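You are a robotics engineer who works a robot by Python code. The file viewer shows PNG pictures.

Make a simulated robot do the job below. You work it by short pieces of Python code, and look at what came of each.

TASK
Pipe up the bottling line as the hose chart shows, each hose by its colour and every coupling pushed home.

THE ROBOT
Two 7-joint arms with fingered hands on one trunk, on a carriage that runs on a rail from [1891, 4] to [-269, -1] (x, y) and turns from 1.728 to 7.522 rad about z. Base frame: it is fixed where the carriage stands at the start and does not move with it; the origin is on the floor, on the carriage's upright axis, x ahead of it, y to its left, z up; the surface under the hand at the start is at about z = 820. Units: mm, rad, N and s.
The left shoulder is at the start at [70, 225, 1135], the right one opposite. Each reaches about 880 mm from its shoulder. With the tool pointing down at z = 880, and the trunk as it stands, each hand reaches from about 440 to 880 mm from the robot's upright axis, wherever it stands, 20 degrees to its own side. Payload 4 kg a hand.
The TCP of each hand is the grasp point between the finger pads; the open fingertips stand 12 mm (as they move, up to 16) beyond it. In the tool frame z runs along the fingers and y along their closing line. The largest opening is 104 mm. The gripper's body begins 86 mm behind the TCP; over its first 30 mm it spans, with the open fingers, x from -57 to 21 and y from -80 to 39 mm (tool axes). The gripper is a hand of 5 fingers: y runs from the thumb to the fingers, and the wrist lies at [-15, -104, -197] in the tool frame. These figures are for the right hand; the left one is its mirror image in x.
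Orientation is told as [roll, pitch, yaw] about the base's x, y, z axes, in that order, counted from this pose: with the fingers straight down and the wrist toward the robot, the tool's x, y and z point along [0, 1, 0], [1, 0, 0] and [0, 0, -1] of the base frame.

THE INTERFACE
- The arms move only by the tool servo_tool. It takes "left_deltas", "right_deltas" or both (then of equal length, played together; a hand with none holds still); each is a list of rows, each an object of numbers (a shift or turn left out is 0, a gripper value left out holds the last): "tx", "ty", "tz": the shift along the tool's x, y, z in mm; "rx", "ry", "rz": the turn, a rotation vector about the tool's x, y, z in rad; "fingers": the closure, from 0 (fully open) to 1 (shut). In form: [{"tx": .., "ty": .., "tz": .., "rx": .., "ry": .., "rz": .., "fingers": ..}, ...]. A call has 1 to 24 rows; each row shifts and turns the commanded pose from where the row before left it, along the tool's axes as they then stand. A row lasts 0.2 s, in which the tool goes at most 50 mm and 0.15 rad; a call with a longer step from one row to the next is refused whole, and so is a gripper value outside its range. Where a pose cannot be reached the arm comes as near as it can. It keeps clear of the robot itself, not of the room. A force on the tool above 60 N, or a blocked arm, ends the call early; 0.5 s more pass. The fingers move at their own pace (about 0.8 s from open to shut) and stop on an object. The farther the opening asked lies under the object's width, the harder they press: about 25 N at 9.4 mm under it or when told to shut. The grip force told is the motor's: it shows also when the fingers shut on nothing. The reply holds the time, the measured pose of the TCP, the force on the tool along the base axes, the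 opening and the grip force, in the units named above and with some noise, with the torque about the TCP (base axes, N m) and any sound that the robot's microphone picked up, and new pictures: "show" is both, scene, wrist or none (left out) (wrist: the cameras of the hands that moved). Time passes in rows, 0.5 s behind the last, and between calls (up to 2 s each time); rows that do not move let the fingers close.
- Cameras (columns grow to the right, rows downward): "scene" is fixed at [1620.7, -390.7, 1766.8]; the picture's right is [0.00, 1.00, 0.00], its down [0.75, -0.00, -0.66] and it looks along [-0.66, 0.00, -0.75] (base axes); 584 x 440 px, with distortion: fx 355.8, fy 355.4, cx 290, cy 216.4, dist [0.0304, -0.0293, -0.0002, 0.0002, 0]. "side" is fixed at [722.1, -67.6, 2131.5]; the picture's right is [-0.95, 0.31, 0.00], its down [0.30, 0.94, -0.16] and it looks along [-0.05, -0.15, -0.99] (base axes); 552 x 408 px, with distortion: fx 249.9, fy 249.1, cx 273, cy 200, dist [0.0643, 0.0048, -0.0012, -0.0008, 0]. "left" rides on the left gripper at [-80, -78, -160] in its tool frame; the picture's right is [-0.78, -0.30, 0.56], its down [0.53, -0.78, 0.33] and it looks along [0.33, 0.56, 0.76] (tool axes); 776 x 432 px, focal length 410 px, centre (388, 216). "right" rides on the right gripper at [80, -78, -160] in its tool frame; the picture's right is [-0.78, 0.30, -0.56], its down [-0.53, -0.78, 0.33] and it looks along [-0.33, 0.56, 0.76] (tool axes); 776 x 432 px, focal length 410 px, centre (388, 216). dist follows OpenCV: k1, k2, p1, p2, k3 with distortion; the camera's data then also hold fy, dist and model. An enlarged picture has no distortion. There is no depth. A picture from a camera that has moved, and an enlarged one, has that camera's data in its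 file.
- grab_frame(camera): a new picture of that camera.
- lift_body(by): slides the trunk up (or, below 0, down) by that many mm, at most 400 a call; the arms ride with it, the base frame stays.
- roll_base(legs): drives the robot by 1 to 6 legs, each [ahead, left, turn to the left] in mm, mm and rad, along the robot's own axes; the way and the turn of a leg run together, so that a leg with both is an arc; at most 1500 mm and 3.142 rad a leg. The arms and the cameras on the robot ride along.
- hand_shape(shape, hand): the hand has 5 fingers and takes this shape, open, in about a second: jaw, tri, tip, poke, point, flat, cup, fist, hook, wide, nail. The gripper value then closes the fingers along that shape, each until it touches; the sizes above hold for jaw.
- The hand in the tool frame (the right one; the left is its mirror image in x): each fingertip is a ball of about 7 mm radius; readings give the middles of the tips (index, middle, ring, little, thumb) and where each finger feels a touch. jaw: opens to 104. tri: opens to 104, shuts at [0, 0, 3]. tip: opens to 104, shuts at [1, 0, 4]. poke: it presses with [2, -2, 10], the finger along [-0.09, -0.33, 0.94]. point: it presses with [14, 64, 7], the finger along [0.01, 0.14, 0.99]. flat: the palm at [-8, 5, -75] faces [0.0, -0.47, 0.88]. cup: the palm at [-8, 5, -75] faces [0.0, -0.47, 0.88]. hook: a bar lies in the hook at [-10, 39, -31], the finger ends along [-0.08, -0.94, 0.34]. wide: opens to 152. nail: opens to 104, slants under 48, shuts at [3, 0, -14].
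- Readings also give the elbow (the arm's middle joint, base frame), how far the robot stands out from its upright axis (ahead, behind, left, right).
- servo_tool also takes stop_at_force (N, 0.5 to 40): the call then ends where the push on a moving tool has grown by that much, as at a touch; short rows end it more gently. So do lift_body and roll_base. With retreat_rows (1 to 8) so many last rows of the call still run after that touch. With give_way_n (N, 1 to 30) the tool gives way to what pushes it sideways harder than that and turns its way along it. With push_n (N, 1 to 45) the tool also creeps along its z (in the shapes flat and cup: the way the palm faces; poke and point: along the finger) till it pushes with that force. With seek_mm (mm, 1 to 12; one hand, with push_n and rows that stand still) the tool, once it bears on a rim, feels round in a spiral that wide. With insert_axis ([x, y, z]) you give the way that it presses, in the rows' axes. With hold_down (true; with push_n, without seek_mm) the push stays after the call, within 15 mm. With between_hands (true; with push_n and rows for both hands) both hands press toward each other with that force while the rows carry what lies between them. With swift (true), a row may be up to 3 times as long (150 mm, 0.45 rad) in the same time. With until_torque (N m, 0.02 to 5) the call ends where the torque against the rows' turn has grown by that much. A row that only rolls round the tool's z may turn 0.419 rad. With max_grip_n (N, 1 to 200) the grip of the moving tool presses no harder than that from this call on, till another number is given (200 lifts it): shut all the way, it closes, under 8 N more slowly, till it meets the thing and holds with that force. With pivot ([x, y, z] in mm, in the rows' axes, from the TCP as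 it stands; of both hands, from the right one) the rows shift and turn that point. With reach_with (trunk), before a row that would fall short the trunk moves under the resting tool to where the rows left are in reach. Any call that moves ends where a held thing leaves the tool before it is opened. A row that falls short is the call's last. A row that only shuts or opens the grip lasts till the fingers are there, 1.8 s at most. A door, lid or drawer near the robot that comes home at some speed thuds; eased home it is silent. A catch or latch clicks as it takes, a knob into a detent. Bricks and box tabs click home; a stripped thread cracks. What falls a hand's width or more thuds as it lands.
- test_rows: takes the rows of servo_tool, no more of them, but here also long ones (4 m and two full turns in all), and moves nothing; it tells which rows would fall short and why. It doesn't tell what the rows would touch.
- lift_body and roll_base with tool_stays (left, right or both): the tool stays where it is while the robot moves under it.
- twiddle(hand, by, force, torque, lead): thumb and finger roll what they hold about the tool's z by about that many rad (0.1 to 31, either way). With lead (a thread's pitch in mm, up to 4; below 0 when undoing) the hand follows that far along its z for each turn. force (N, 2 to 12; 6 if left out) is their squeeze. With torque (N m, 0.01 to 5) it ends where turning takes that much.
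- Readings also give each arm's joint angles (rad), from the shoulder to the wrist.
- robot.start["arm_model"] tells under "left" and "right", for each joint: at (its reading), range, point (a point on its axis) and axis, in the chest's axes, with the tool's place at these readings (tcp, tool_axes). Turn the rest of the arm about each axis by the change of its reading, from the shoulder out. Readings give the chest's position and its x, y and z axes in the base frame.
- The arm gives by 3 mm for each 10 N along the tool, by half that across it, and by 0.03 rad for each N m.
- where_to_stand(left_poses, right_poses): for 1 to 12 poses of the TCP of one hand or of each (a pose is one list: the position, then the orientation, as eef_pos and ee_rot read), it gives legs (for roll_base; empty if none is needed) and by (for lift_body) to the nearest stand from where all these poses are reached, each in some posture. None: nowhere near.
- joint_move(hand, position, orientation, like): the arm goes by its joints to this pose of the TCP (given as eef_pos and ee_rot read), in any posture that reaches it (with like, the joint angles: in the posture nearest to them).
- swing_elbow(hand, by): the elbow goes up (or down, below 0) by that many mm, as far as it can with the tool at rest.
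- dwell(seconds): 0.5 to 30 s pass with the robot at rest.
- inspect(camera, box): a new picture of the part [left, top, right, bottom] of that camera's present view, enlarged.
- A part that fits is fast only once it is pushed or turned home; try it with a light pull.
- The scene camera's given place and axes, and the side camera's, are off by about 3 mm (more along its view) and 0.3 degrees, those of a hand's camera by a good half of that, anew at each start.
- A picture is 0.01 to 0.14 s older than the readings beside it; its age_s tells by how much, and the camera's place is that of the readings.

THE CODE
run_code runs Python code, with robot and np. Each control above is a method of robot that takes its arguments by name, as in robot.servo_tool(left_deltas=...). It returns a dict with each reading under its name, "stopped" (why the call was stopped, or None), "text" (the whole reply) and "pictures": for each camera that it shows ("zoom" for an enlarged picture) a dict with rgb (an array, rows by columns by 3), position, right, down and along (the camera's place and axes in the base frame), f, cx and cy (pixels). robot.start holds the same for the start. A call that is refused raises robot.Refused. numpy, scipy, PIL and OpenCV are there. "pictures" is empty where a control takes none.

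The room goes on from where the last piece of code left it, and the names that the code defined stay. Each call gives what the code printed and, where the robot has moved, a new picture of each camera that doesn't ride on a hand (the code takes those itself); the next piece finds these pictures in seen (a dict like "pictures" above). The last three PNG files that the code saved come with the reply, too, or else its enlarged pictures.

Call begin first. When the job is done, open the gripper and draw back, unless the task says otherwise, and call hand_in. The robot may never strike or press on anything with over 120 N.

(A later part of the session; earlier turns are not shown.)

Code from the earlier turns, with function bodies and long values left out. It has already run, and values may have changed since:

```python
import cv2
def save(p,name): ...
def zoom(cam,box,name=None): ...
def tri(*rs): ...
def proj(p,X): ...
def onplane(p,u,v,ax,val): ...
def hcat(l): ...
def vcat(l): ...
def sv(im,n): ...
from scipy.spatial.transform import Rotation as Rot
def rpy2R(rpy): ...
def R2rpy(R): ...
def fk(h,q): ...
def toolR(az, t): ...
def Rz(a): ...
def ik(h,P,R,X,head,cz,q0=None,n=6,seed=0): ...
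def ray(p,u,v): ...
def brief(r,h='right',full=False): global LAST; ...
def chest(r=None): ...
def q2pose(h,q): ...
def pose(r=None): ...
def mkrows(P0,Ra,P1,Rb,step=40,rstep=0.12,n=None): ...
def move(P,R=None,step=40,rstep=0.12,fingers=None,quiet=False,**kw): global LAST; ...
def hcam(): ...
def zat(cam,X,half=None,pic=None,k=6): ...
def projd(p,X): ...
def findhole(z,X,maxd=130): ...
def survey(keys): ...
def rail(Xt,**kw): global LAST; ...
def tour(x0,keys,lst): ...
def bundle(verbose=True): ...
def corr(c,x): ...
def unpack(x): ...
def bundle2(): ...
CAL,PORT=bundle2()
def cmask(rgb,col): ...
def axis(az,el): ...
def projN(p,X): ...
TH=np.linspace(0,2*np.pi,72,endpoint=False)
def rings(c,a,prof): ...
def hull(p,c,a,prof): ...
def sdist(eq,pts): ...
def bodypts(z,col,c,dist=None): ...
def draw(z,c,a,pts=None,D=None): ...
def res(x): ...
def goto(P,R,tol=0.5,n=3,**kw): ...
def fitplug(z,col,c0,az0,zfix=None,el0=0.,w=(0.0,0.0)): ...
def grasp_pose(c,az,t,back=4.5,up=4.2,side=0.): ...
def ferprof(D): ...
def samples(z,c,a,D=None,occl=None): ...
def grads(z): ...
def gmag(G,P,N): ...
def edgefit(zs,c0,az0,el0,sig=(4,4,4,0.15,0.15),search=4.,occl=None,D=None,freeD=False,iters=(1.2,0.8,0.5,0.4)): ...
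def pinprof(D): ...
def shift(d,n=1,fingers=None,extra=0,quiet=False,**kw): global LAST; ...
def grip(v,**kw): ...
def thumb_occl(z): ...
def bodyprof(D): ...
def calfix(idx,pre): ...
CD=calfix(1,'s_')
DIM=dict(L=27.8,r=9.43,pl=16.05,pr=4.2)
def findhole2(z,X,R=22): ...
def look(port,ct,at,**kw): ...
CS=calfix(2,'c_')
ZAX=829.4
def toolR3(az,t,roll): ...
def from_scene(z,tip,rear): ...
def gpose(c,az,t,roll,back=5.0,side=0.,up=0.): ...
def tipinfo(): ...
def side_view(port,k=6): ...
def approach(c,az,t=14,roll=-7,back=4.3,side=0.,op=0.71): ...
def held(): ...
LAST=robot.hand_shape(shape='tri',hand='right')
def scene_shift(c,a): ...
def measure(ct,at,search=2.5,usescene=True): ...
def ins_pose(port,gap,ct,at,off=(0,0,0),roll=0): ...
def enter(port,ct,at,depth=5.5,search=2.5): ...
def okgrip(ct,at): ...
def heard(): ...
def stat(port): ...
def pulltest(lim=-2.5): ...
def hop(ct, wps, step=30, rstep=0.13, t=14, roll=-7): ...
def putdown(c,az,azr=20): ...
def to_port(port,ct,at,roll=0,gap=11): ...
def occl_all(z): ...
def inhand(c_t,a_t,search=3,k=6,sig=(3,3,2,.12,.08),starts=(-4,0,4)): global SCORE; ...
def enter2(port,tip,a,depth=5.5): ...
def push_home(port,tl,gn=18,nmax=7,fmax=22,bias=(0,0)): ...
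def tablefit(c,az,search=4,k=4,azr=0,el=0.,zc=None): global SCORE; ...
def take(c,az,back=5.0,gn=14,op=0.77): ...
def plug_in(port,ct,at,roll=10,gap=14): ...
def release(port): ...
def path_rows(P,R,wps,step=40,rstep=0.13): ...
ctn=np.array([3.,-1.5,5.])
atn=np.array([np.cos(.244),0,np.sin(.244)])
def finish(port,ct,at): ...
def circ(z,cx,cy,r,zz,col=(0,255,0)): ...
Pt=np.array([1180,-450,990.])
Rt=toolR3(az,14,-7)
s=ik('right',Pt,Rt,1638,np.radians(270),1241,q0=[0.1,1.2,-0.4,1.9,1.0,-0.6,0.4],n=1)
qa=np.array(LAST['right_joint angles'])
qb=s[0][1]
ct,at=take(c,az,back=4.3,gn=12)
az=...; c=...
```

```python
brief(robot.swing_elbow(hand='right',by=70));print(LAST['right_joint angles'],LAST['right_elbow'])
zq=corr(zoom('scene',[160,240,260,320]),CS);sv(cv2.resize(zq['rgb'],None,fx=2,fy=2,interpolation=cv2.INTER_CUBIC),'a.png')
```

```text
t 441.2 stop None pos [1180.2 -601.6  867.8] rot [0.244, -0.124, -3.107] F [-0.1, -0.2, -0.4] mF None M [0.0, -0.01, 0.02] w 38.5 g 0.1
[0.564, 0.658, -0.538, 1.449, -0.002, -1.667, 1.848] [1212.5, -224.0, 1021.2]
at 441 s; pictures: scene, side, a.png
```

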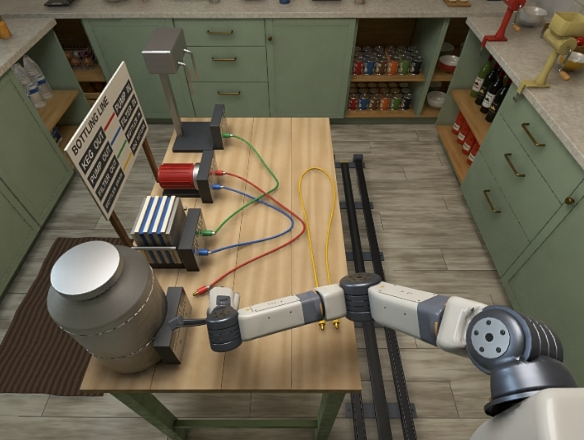

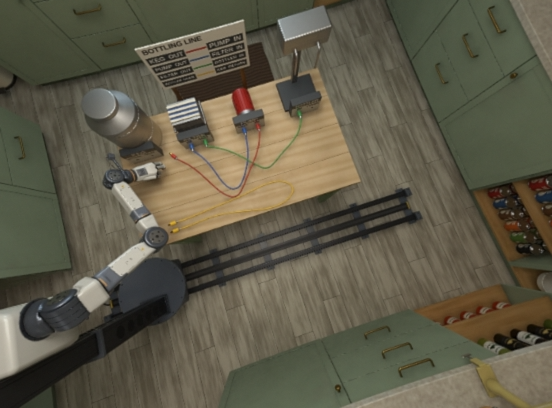

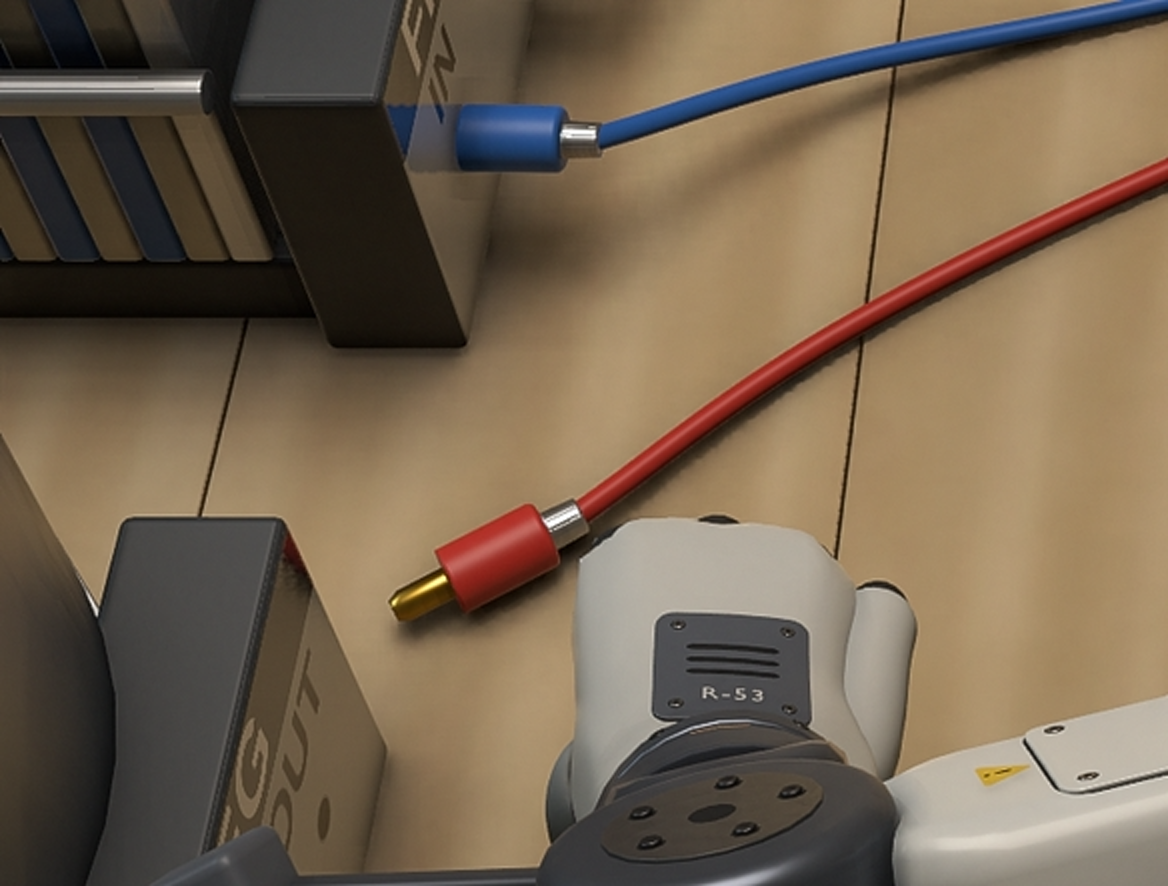

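```python
c,az=from_scene(zq,(393/2,612/2),(586/2,514/2));print(c,np.degrees(az))
SPH={'itip':(9,22,4,9),'idip':(10,36,-14,10),'ipip':(11,48,-38,11),'imcp':(12,35,-80,13),'mpip':(-8,50,-38,11),'rpip':(-27,38,-40,11),'lpip':(-43,32,-45,11),'ttip':(0,-22,3,9),'tip2':(0,-32,-18,11),'thenar':(2,-32,-60,22),'palm':(-12,-15,-105,36),'wr':(-15,-70,-150,40),'wj':(-15,-104,-197,55),'cam':(85,-86,-171,24),'boom':(45,-80,-165,10)}
def clear(P,R,show=3):
    out=[]
    boxes={'p%d'%xc:([xc-79,-719,820],[xc+79,-677.7,938]) for xc in (343,654,943,1223)}
    boxes.update(stack=([862,-860,820],[1022,-725,1010]),nozA=([387,-766,1055],[401,-750,1190]),nozB=([287,-766,1055],[301,-750,1190]))
    for k,s in SPH.items():
        X=P+R@np.array(s[:3],float)
        for b,(lo,hi) in boxes.items(): out.append((round(float(np.linalg.norm(np.maximum(0,np.maximum(lo-X,X-hi)))-s[3]),1),k,b))
        if X[2]<1160+s[3]: out.append((round(float(np.hypot(X[0]-1223,X[1]+809)-108-s[3]),1),k,'keg'))
    return sorted(out)[:show]
G,RG=gpose(c,az,14,-7,back=4.8);print(clear(G,RG),clear(G+[0,0,30],RG))
P1,R1=G+[0,0,10],RG
Pm,Rm=G+[35,28,28],toolR3(np.radians(-76),14,-18)
Pp,Rp=ins_pose('keg_out',15,ctn,atn,roll=-30)
for (Pa,Ra),(Pb,Rb) in [((P1,R1),(Pm,Rm)),((Pm,Rm),(Pp,Rp)),((Pp,Rp),ins_pose('keg_out',-18,ctn,atn,roll=-30))]:
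    for u in (0.33,0.66,1): 
        R_=Ra@Rot.from_rotvec(Rot.from_matrix(Ra.T@Rb).as_rotvec()*u).as_matrix();print(clear(Pa+(Pb-Pa)*u,R_))
```

```text
len 55.125976794739756
[1093.89 -655.23  829.4 ] -57.82269148952177
[(16.4, 'mpip', 'p943'), (22.8, 'ipip', 'p943'), (33.3, 'rpip', 'p943')] [(16.4, 'mpip', 'p943'), (22.8, 'ipip', 'p943'), (33.3, 'rpip', 'p943')]
[(36.3, 'mpip', 'p943'), (37.6, 'ipip', 'p943'), (40.5, 'ttip', 'p1223')]
[(43.4, 'ttip', 'p1223'), (45.7, 'itip', 'p1223'), (50.1, 'thenar', 'p1223')]
[(44.9, 'itip', 'p1223'), (49.6, 'ttip', 'p1223'), (50.8, 'idip', 'p1223')]
[(34.2, 'itip', 'p1223'), (38.2, 'idip', 'p1223'), (42.5, 'ipip', 'p1223')]
[(30.5, 'itip', 'p1223'), (32.4, 'idip', 'p1223'), (36.1, 'ipip', 'p1223')]
[(30.4, 'itip', 'p1223'), (32.8, 'idip', 'p1223'), (36.6, 'ipip', 'p1223')]
[(19.5, 'itip', 'p1223'), (21.9, 'idip', 'p1223'), (25.7, 'ipip', 'p1223')]
[(8.6, 'itip', 'p1223'), (11.0, 'idip', 'p1223'), (14.8, 'ipip', 'p1223')]
[(-2.6, 'itip', 'p1223'), (-0.2, 'idip', 'p1223'), (3.6, 'ipip', 'p1223')]
at 441 s; pictures: none, as the robot has not moved
```

```python
rail(1670)
move([1120,-620,900],toolR3(az,14,-7))
move(G+[0,0,45],RG)
c,az,im=tablefit(c,az,search=5)
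if SCORE>0.8:
    c,az=approach(c,az,back=4.8)
    ct,at=take(c,az,back=4.8,gn=14)
else: sv(im,'a.png')
```

```text
t 442.8 stop None pos [1210.  -600.2  867.1] rot [0.244, -0.12, -3.105] F [0.9, 0.5, 0.3] mF None M [-0.01, -0.01, -0.04] w 38.5 g 0.1
    base [1672.4, 6.0, -1.567] [1668.8, 3.5, 1242.4]
t 444.2 stop None pos [1121.8 -619.1  900.1] rot [0.244, -0.126, -2.576] F [-0.2, -0.7, 0.2] mF None M [0.0, -0.03, 0.01] w 38.5 g 0.1
    right joints allow a turn about the tool's z of: [1.745, -0.873]
    q [0.496, 0.942, -0.438, 1.414, 0.361, -1.112, 1.333] elbow [1174.8, -177.3, 1066.8] err [-1.8 -0.9 -0.1]
t 445.1 stop None pos [1091.8 -651.3  878.1] rot [0.242, -0.119, -2.584] F [-0.1, 0.3, 0.2] mF None M [0.02, 0.0, -0.02] w 38.5 g 0.1
    right joints allow a turn about the tool's z of: [1.222, -0.698]
    q [0.621, 0.85, -0.469, 1.141, 0.358, -0.99, 1.218] elbow [1200.1, -219.1, 1064.8] err [-0.64  0.02 -0.03]
  table plug [1093.77 -654.83  828.55] [-57.74   0.29] rel TCP fwd 4.0 right 0.2 up -49.6 score 1.00
t 446.1 stop None pos [1090.7 -651.8  864. ] rot [0.246, -0.121, -2.577] F [0.1, -0.2, 0.0] mF None M [0.0, -0.05, 0.01] w 30.0 g 0.0
    right joints allow a turn about the tool's z of: [1.047, -0.698]
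    q [0.616, 0.85, -0.499, 1.114, 0.363, -0.941, 1.234] elbow [1195.9, -213.8, 1063.1] err [ 0.34  0.92 -0.93]
  table plug [1094.22 -656.51  828.24] [-57.71   0.27] rel TCP fwd 5.9 right -0.5 up -35.8 score 1.00
t 447.4 stop None pos [1091.5 -651.   842.8] rot [0.246, -0.121, -2.575] F [-0.7, 0.5, -0.7] mF None M [0.01, 0.01, 0.01] w 28.6 g 0.0
    right joints allow a turn about the tool's z of: [1.047, -0.698]
    q [0.607, 0.822, -0.504, 1.065, 0.339, -0.894, 1.243] elbow [1204.5, -214.1, 1055.8] err [-0.01 -1.56  0.27]
  table plug [1093.11 -655.85  828.87] [-57.66   0.46] rel TCP fwd 5.0 right 1.2 up -13.9 score 1.00
  table plug [1094.83 -655.85  828.52] [-57.9    0.22] rel TCP fwd 4.3 right -2.4 up -13.9 score 1.00
  table plug [1094.17 -656.13  828.48] [-57.9    0.29] rel TCP fwd 4.4 right -0.0 up -14.6 score 1.00
t 449.7 stop None pos [1091.8 -652.3  842.8] rot [0.246, -0.121, -2.574] F [-0.9, -0.1, -0.6] mF [0.11, -0.02, 0.02] M [-0.01, 0.03, -0.03] w 22.1 g 0.1
    right joints allow a turn about the tool's z of: [1.047, -0.698]
    tips [[8.0, 19.9, 4.2], [-9.6, 18.8, 3.9], [-0.1, -19.8, 2.3]]
    tips z (idx,mid,thumb) [835.09 830.96 829.43] touch [None, None, None, None, [-5.3, -21.0, 11.8]]
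  table plug [1091.3  -656.57  828.63] [-61.12   0.23] rel TCP fwd 3.5 right 2.7 up -6.2 score 1.00
  table plug [1091.69 -657.06  829.14] [-61.04   0.43] rel TCP fwd 5.1 right 1.9 up -4.8 score 1.00
t 454.0 stop None pos [1090.8 -651.5  833.8] rot [0.246, -0.12, -2.576] F [-0.2, -0.7, 2.7] mF [0.53, -0.24, 2.62] M [0.0, -0.04, -0.01] w 14.2 g 13.7
    right_touch: [[8.4, 8.2, 5.9], [-8.7, 9.0, 2.8], -, -, [0.8, -9.9, 2.9]]
    right joints allow a turn about the tool's z of: [1.047, -0.524]
    tips [[9.6, 13.0, 3.8], [-9.3, 14.1, 2.9], [0.4, -14.9, 3.0]]
    tips z (idx,mid,thumb) [834.02 830.45 829.22] touch [[8.4, 8.2, 5.9], [-8.7, 9.0, 2.8], None, None, [0.8, -9.9, 2.9]]
  plug c [1093.95 -653.89  829.54] az,el [-57.11  -0.06] tool c [ 2.61 -1.88  4.85] pitch/yaw in tool 14.1 -0.5 tip [1110.25 -679.08  829.5 ] score 0.95
at 454 s; pictures: scene, side, a.png, b.png
```

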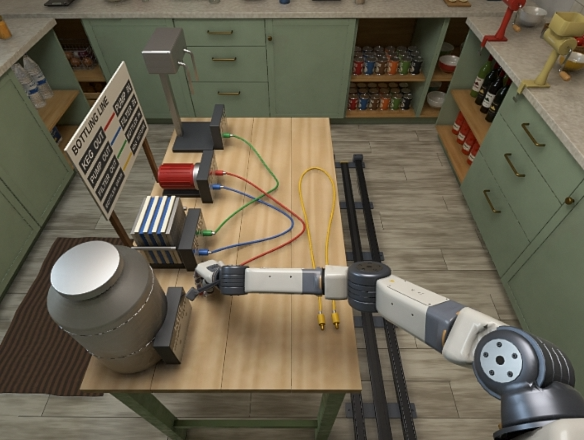

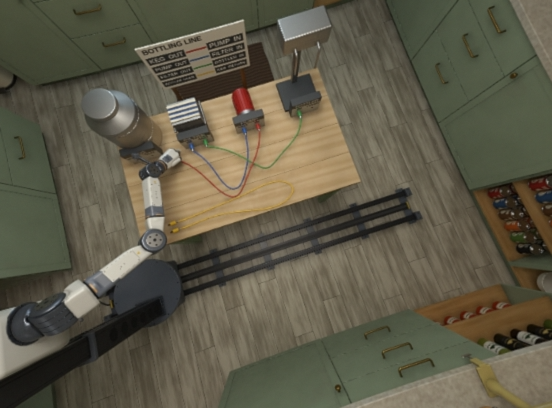

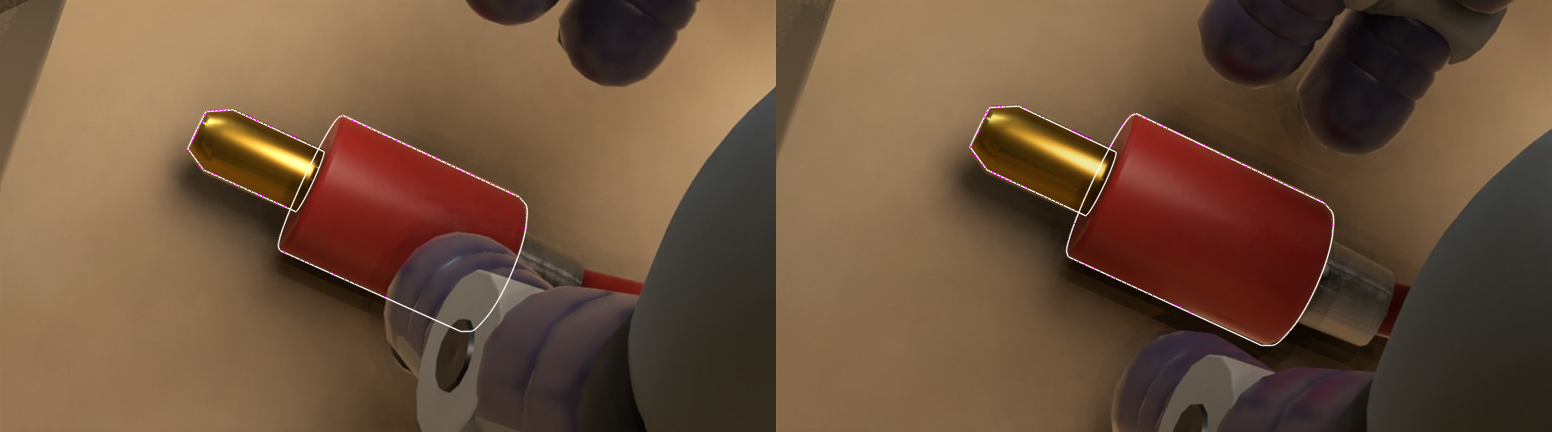

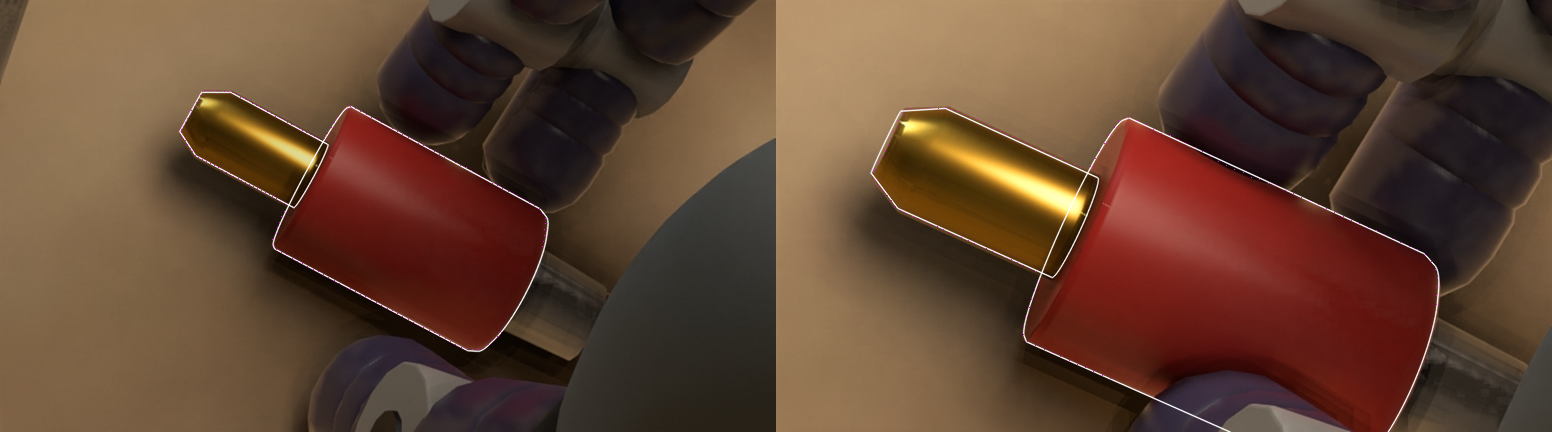

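```python
P,R=pose()
Pp,Rp=ins_pose('keg_out',15,ct,at,roll=-30)
brief(robot.servo_tool(right_deltas=path_rows(P,R,[(P+[0,3,10],R),(P+[35,28,28],toolR3(np.radians(-76),14,-18)),(Pp,Rp)],step=30)))
ct,at,tip,a,im=measure(ct,at,3);sv(im,'a.png');okgrip(ct,at);print(tip-PORT['keg_out'],LAST['right_elbow'])
```

```text
t 455.8 stop None pos [1184.6 -629.2  867.9] rot [0.254, -0.531, 3.124] F [-0.3, 0.5, -0.2] mF None M [0.0, -0.04, -0.02] w 14.2 g 13.8
    right_touch: [[7.1, 8.2, 4.8], [-9.2, 8.6, 3.7], -, -, [0.6, -9.6, 3.0]]
    right joints allow a turn about the tool's z of: [1.396, -4.189]
  plug c [1184.59 -630.57  863.93] az,el [-87.05   0.64] tool c [ 0.46 -2.02  3.65] pitch/yaw in tool 12.0 -3.1 tip [1186.13 -660.53  864.26] score 0.93
  scene shift [-0.59 -1.29  0.66] score 0.55 -> tip [1185.63 -661.61  864.79]
  grip: fwd 1.3 down 3.5
[ 0.42 16.11  0.86] [1289.4, -258.3, 1008.8]
at 456 s; pictures: scene, side, a.png
```

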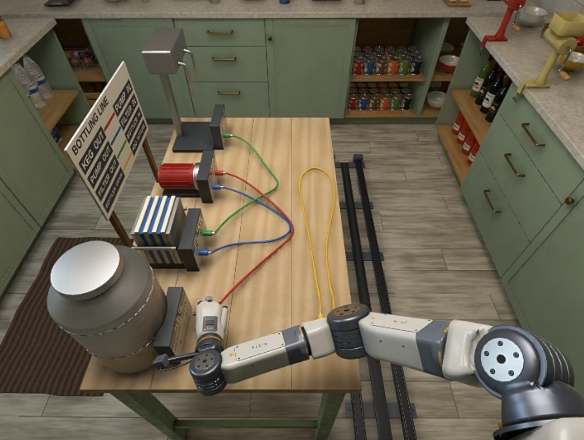

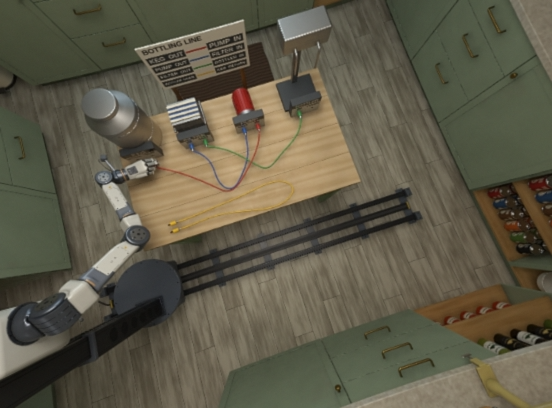

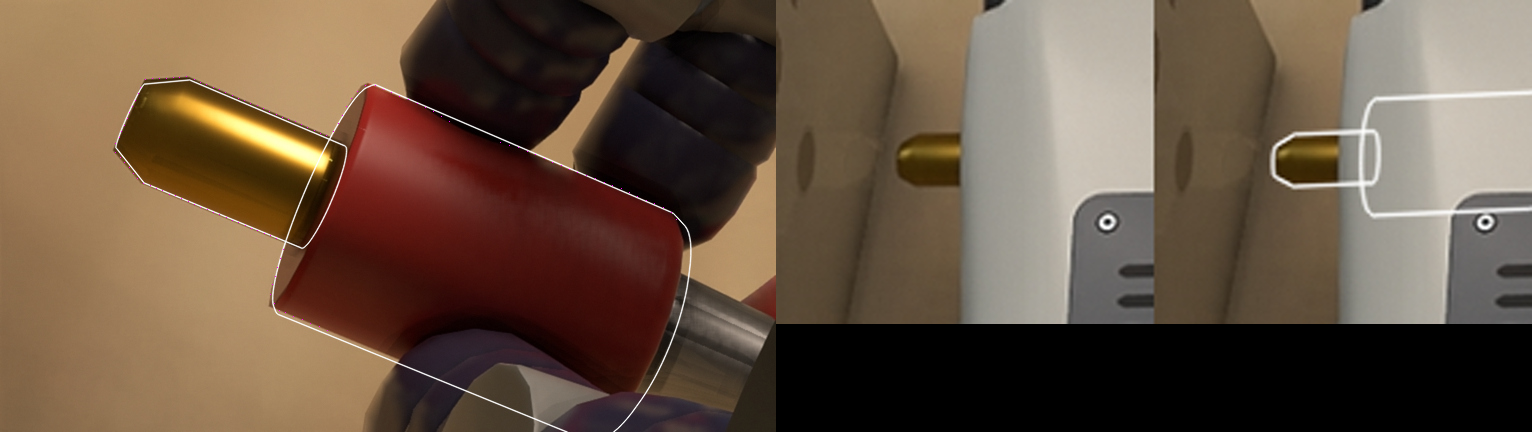

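```python
a=axis(np.radians(-88.2),0.0)
tl,d=enter2('keg_out',tip,a)
if d[1]<-2.5: push_home('keg_out',tl)
else: sv(side_view('keg_out'),'a.png')
print(clear(*pose()));sv(zat('right',PORT['keg_out']+[0,20,0],k=3)['rgb'],'b.png')
```

```text
residual [-1.74 -1.09  1.68]
  residual [ 0.96 -1.19  0.38]
t 458.7 stop stopped in row 5 (right hand): the force on the tool changed by as much as was asked; the commanded pose now lies on the row's line, as far along as the tool got pos [1184.8 -645.2  866.7] rot [0.251, -0.529, 3.098] F [0.0, 2.4, 0.2] mF None M [-0.02, 0.01, 0.05] w 14.2 g 14.2
    right_touch: [[8.7, 8.0, 5.7], [-8.3, 9.3, 3.3], -, -, [0.5, -9.6, 2.9]]
    right joints allow a turn about the tool's z of: [0.873, -3.665]
    stopped in row 5 (right hand): the force on the tool changed by as much as was asked; the commanded pose now lies on the row's line, as far along as the tool got
  tip now [-0.27  0.1  -0.42]
[(14.7, 'itip', 'p1223'), (17.3, 'idip', 'p1223'), (21.0, 'thenar', 'p1223')]
at 459 s; pictures: scene, side, a.png, b.png
```

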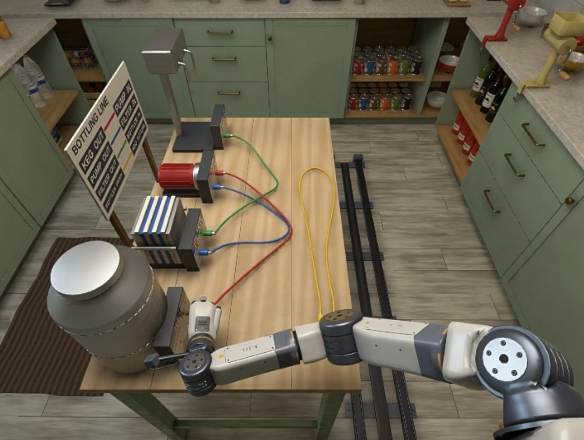

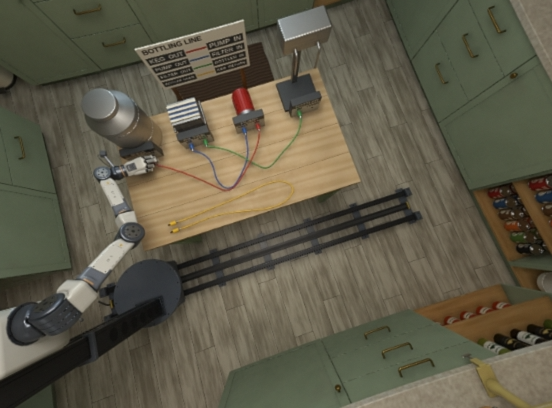

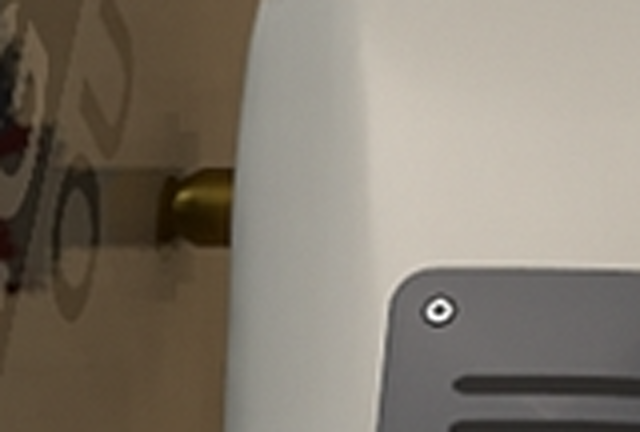

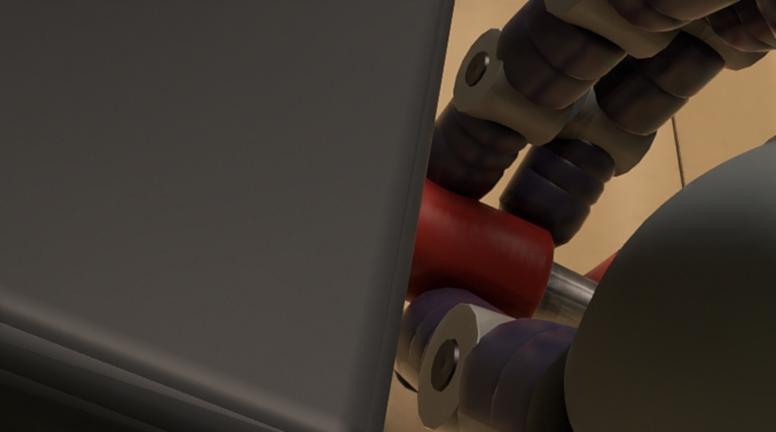

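```python
P,R=pose();tipn=P+R@tl;an=np.array([0,-1.,0])
ims=[]
for cam,cal in (('side',CD),('scene',CS)):
    z=corr(zat(cam,PORT['keg_out']),cal);u,v=proj(z,PORT['keg_out']).astype(int);k=8
    cr=cv2.resize(z['rgb'][v-30:v+30,u-45:u+45],None,fx=k,fy=k,interpolation=cv2.INTER_CUBIC)
    cr=np.clip(cr.astype(float)*1.8,0,255).astype(np.uint8);c2=cr.copy()
    ring=(projN(z,PORT['keg_out']+5*np.c_[np.cos(TH),0*TH,np.sin(TH)])-[u-45,v-30]+0.5)*k
    cv2.polylines(c2,[ring.astype(np.int32)],True,(0,255,0),1,cv2.LINE_AA)
    hv=(hull(z,tipn-an*30,an,pinprof(DIM))[0]-[u-45,v-30]+0.5)*k;cv2.polylines(c2,[hv.astype(np.int32)],True,(255,255,255),1,cv2.LINE_AA)
    ims.append(hcat([cr,c2]))
sv(vcat(ims),'a.png')
```

```text
at 459 s; pictures: a.png
```

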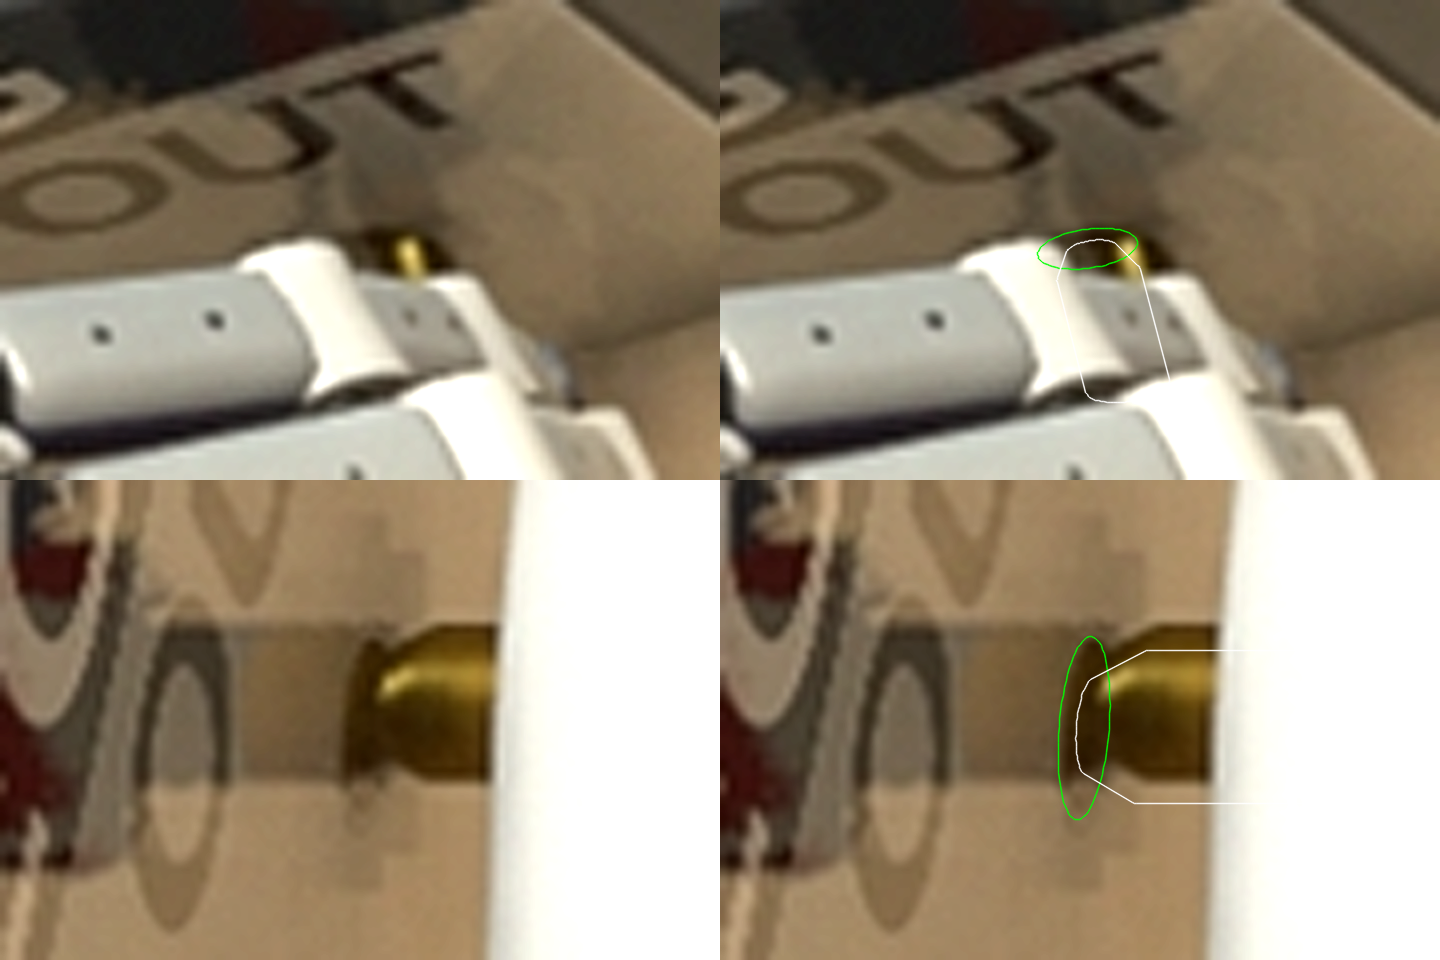

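```python
P,R=pose();tip=PORT['keg_out']+[-2.1,0,-1.3];tl=R.T@(tip-P)
shift([2.1,3.5,1.3],quiet=True)
P,R=pose();tl,d=enter2('keg_out',P+R@tl,np.array([0,-1.,0]))
if d[1]<-2.5: push_home('keg_out',tl)
else: sv(side_view('keg_out'),'a.png')
print(clear(*pose()));sv(zat('right',PORT['keg_out']+[0,20,0],k=3)['rgb'],'b.png')
```

```text
residual [-1.7 -1.9 -0.3]
  residual [ 0.23 -1.8   0.5 ]
t 462.2 stop stopped in row 7 (right hand): the force on the tool changed by as much as was asked; the commanded pose now lies on the row's line, as far along as the tool got pos [1185.9 -648.5  869.2] rot [0.253, -0.529, 3.098] F [-0.8, 2.6, 1.0] mF [0.03, 3.63, 1.9] M [-0.03, 0.01, 0.01] w 13.5 g 14.2
    right_touch: [[8.6, 8.3, 4.1], [-8.3, 9.3, 2.9], -, -, [-0.4, -9.2, 2.8]]
    right joints allow a turn about the tool's z of: [0.873, -3.665]
    stopped in row 7 (right hand): the force on the tool changed by as much as was asked; the commanded pose now lies on the row's line, as far along as the tool got
  tip now [-0.97 -3.31  1.26]
  push tip [-1.14 -4.61  0.56] F [-0.99  4.84  2.29] w 13.0 g 18.0 []
  push tip [-1.51 -8.29  0.6 ] F [-1.73  8.09  2.54] w 12.9 g 18.0 []
  push tip [  0.86 -11.58   1.74] F [-2.13 12.71  3.75] w 12.7 g 17.9 []
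  push tip [  1.16 -14.78   1.14] F [-1.9  12.05  3.71] w 12.6 g 18.0 ['heard: snap']
[(-0.0, 'itip', 'p1223'), (2.6, 'idip', 'p1223'), (5.7, 'thenar', 'p1223')]
at 467 s; pictures: scene, side, a.png, b.png
```

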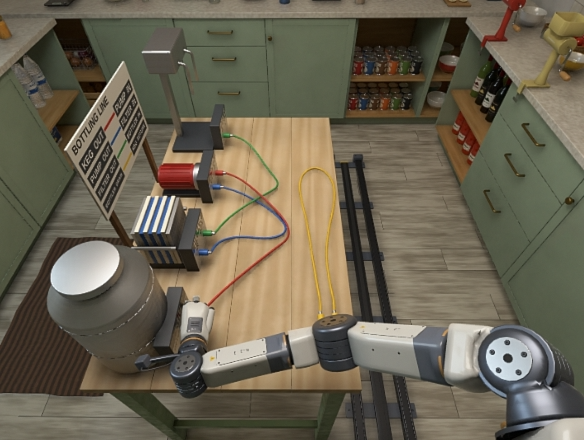

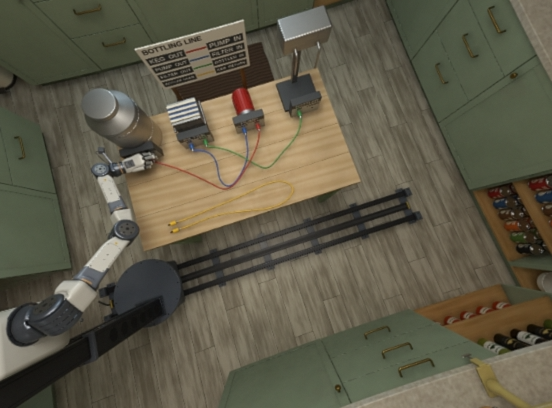

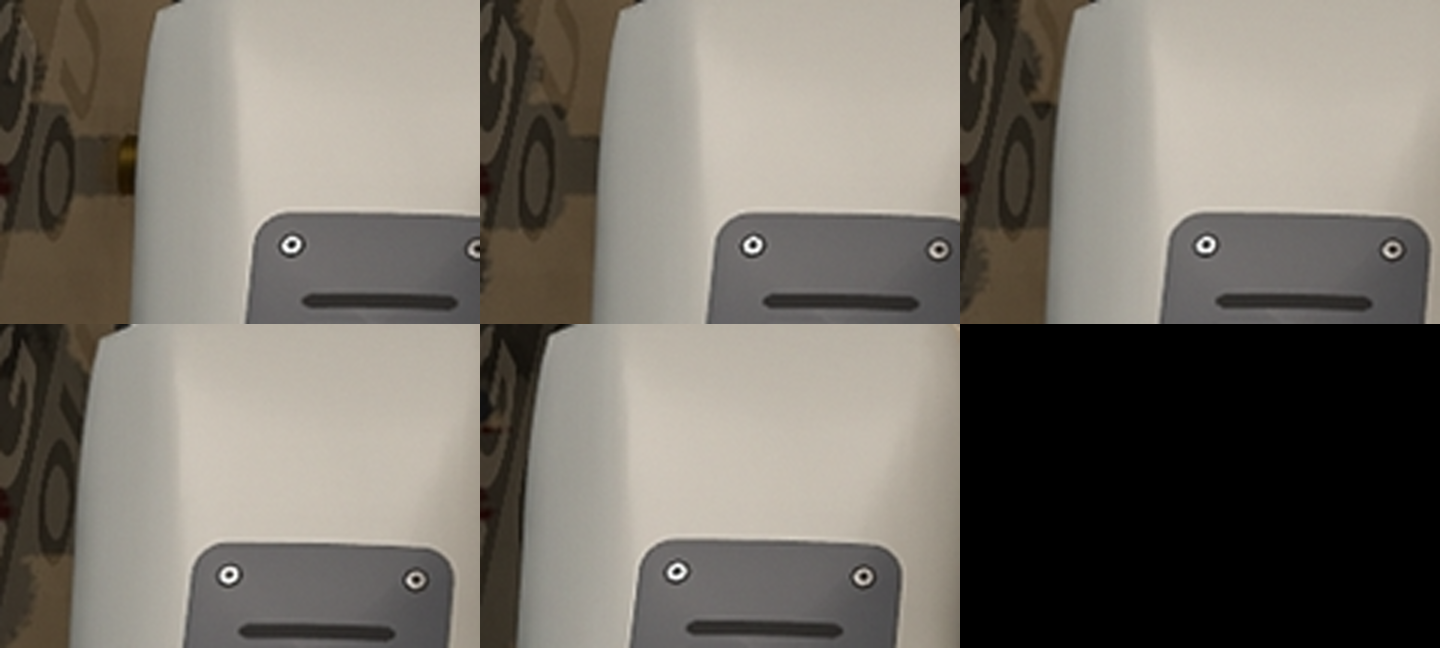

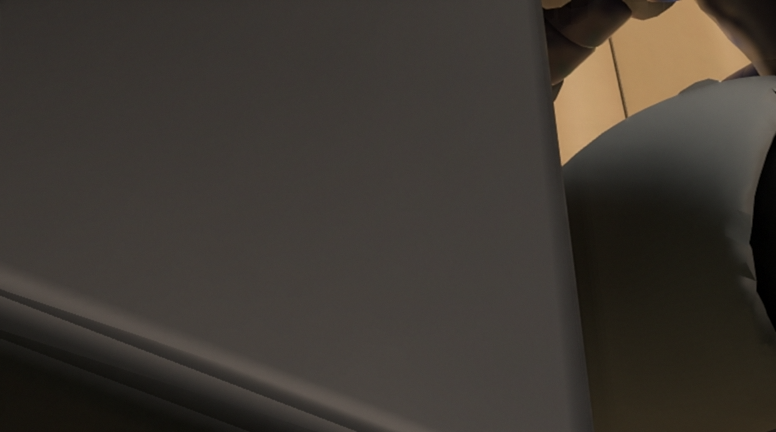

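```python
def release(port,roll=0):
    pulltest()
    grip(0.70)
    u=np.array([-np.sin(np.radians(roll)),0,np.cos(np.radians(roll))])
    shift(u*22+[0,3,0],n=2,stop_at_force=6,quiet=True)
    shift(u*50+[0,50,0],n=3)
    z=zat('right',PORT[port]+[0,20,0],k=4)['rgb']
    return z
z1=release('keg_out',-30)
move([1190,-480,960],toolR3(np.radians(-45),14,-7))
sv(vcat([hcat([side_view('keg_out'),z1]),cv2.resize(zoom('scene',[150,110,400,370])['rgb'],None,fx=2,fy=2,interpolation=cv2.INTER_CUBIC)]),'a.png')
```

```text
pull [1187.0, -658.7, 869.1] [-2.32, 3.6, 4.06] []
    pull [1187.8, -657.8, 869.4] [-1.93, -0.05, 3.28] []
    pull [1187.8, -657.7, 869.4] [-1.68, -1.54, 3.47] []
    pull [1187.7, -657.3, 869.3] [-0.95, -2.95, 2.84] []
t 471.1 stop None pos [1187.4 -657.9  868.9] rot [0.255, -0.531, 3.1] F [-0.7, 0.3, 1.3] mF [-0.29, -0.38, 0.44] M [0.01, 0.0, -0.02] w 32.1 g 0.1
    right joints allow a turn about the tool's z of: [0.698, -3.491]
    tips [[8.1, 23.2, 3.9], [-9.6, 22.6, 4.1], [-0.5, -24.0, 3.6]]
t 473.8 stop None pos [1220.9 -602.8  928. ] rot [0.246, -0.531, 3.097] F [0.4, 0.5, 0.2] mF None M [0.01, -0.04, -0.01] w 32.1 g 0.0
    right joints allow a turn about the tool's z of: [1.92, -5.061]
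t 475.8 stop None pos [1190.4 -479.3  960.5] rot [0.245, -0.121, -2.354] F [0.0, 1.2, 0.2] mF None M [0.03, 0.0, 0.01] w 32.1 g 0.1
    right joints allow a turn about the tool's z of: [1.92, -0.873]
    q [-0.36, 1.239, 0.215, 2.089, 0.534, -1.138, 1.421] elbow [1122.9, -47.6, 1137.1] err [-0.4 -0.7 -0.5]
at 476 s; pictures: scene, side, a.png
```

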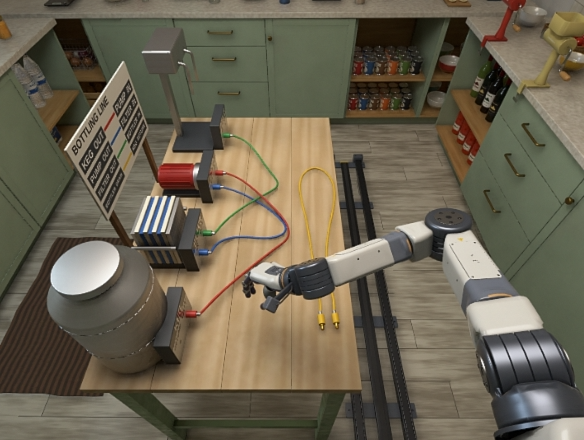

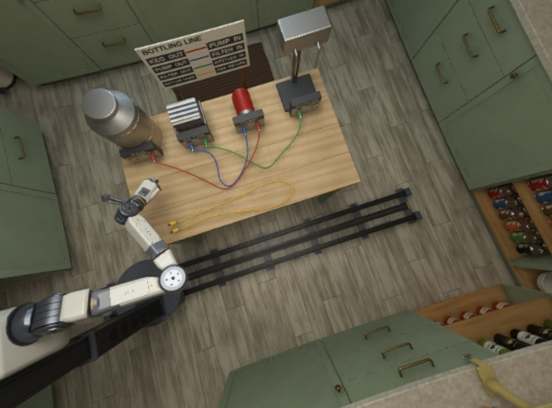

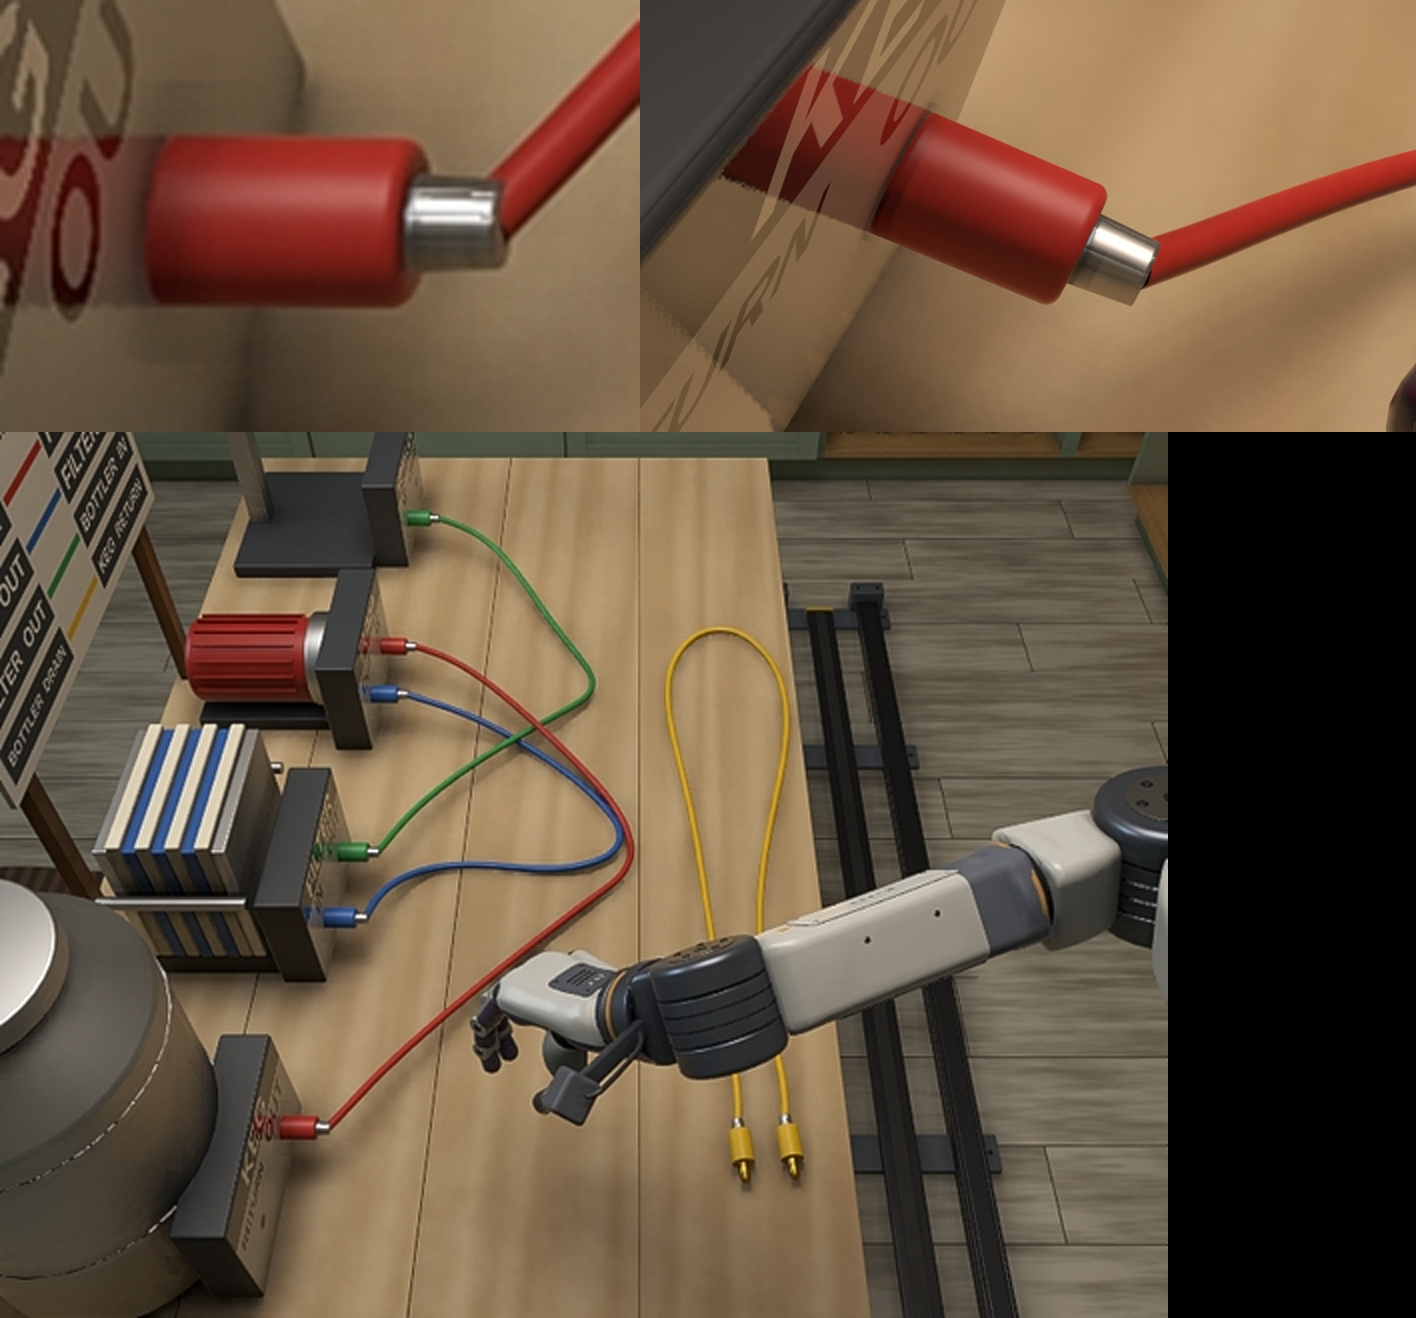

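```python
zq=corr(zoom('scene',[170,200,370,350]),CS)
za=corr(zoom('side',[130,120,260,220]),CD)
def hosept(X0):
    # snap to the red hose in both fixed views
    out=[]
    for z in (zq,za):
        m=cmask(z['rgb'],'r');yy,xx=np.nonzero(m);uv=proj(z,X0);i=np.argmin((xx-uv[0])**2+(yy-uv[1])**2);out.append(onplane(z,xx[i],yy[i],2,X0[2]))
    return out
for X0 in ([1150,-610,853],[1100,-580,843],[1050,-545,833]): print(hosept(np.array(X0,float)))
for X in (1640,1700):
    print(ik('right',[1178,-308,834],toolR3(0.05,14,-7),X,np.radians(270),1241,q0=[-0.4,1,0.3,2,1,-0.8,0.2],n=1))
move([1170,-400,930],toolR3(np.radians(-15),14,-7))
c,az=from_scene(zq,tuple(proj(zq,[1211,-307,ZAX])),tuple(proj(zq,[1156,-310,ZAX])))
sv(hcat([zq['rgb'],za['rgb']]),'a.png')
```

```text
[array([1144.72, -615.57,  853.  ]), array([1144.32, -615.39,  853.  ])]
[array([1095.63, -582.39,  843.  ]), array([1096.86, -583.42,  843.  ])]
[array([1047.81, -545.89,  833.  ]), array([1049.  , -545.46,  833.  ])]
[(np.float64(0.5534723062383862), array([-0.52,  0.33,  0.84,  1.96,  1.24, -1.26, -0.59]), array([1289.64,   75.95,  959.98]))]
[(np.float64(0.6699405995710095), array([-0.48,  0.44,  0.9 ,  1.77,  1.33, -1.29, -0.68]), array([1314.9 ,   58.18,  969.11]))]
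t 477.4 stop None pos [1169.9 -400.5  929.9] rot [0.244, -0.123, -1.835] F [0.7, 0.0, 1.0] mF None M [0.0, 0.0, 0.0] w 32.1 g 0.0
    right joints allow a turn about the tool's z of: [2.443, -3.316]
    q [-0.892, 1.011, 0.749, 2.012, 1.14, -0.721, 0.379] elbow [1149.6, 57.5, 1130.5] err [0.1 0.5 0.1]
len 55.08198522303491
at 477 s; pictures: scene, side, a.png
```

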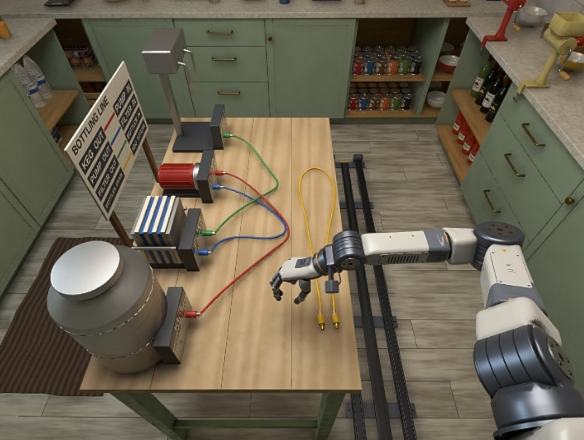

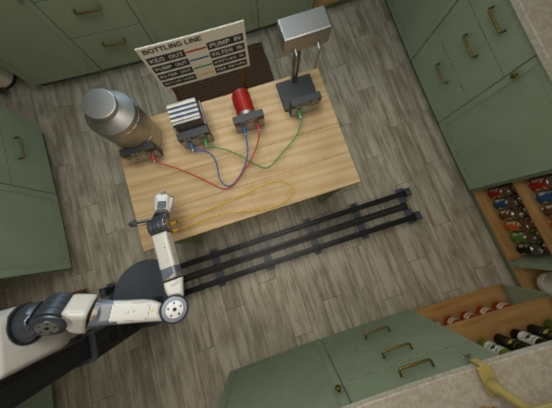

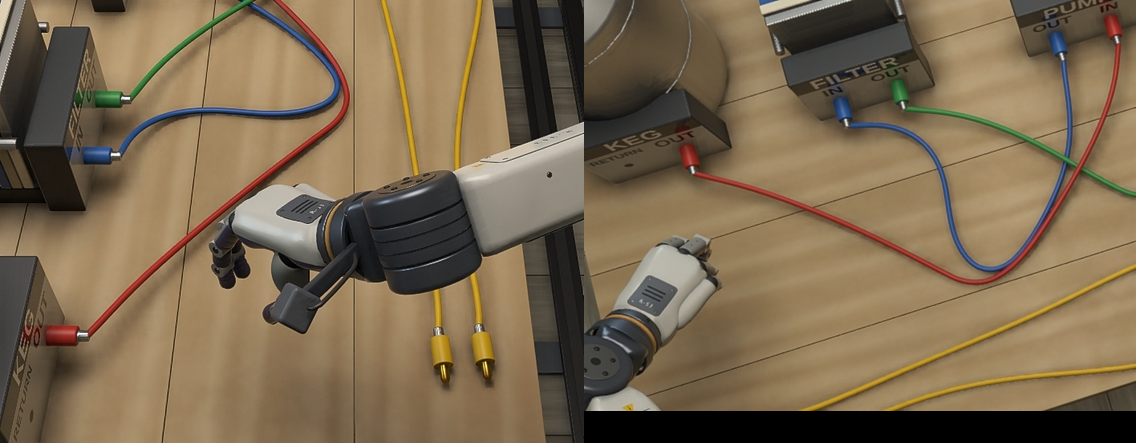

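```python
r=robot.grab_frame(camera='scene')
print(r['text'][:600])
from PIL import Image
Image.fromarray(r['pictures']['scene']['rgb']).resize((1168,880)).save('scene_now.png')
```

```text
taken
at 477 s; pictures: scene_now.png
```

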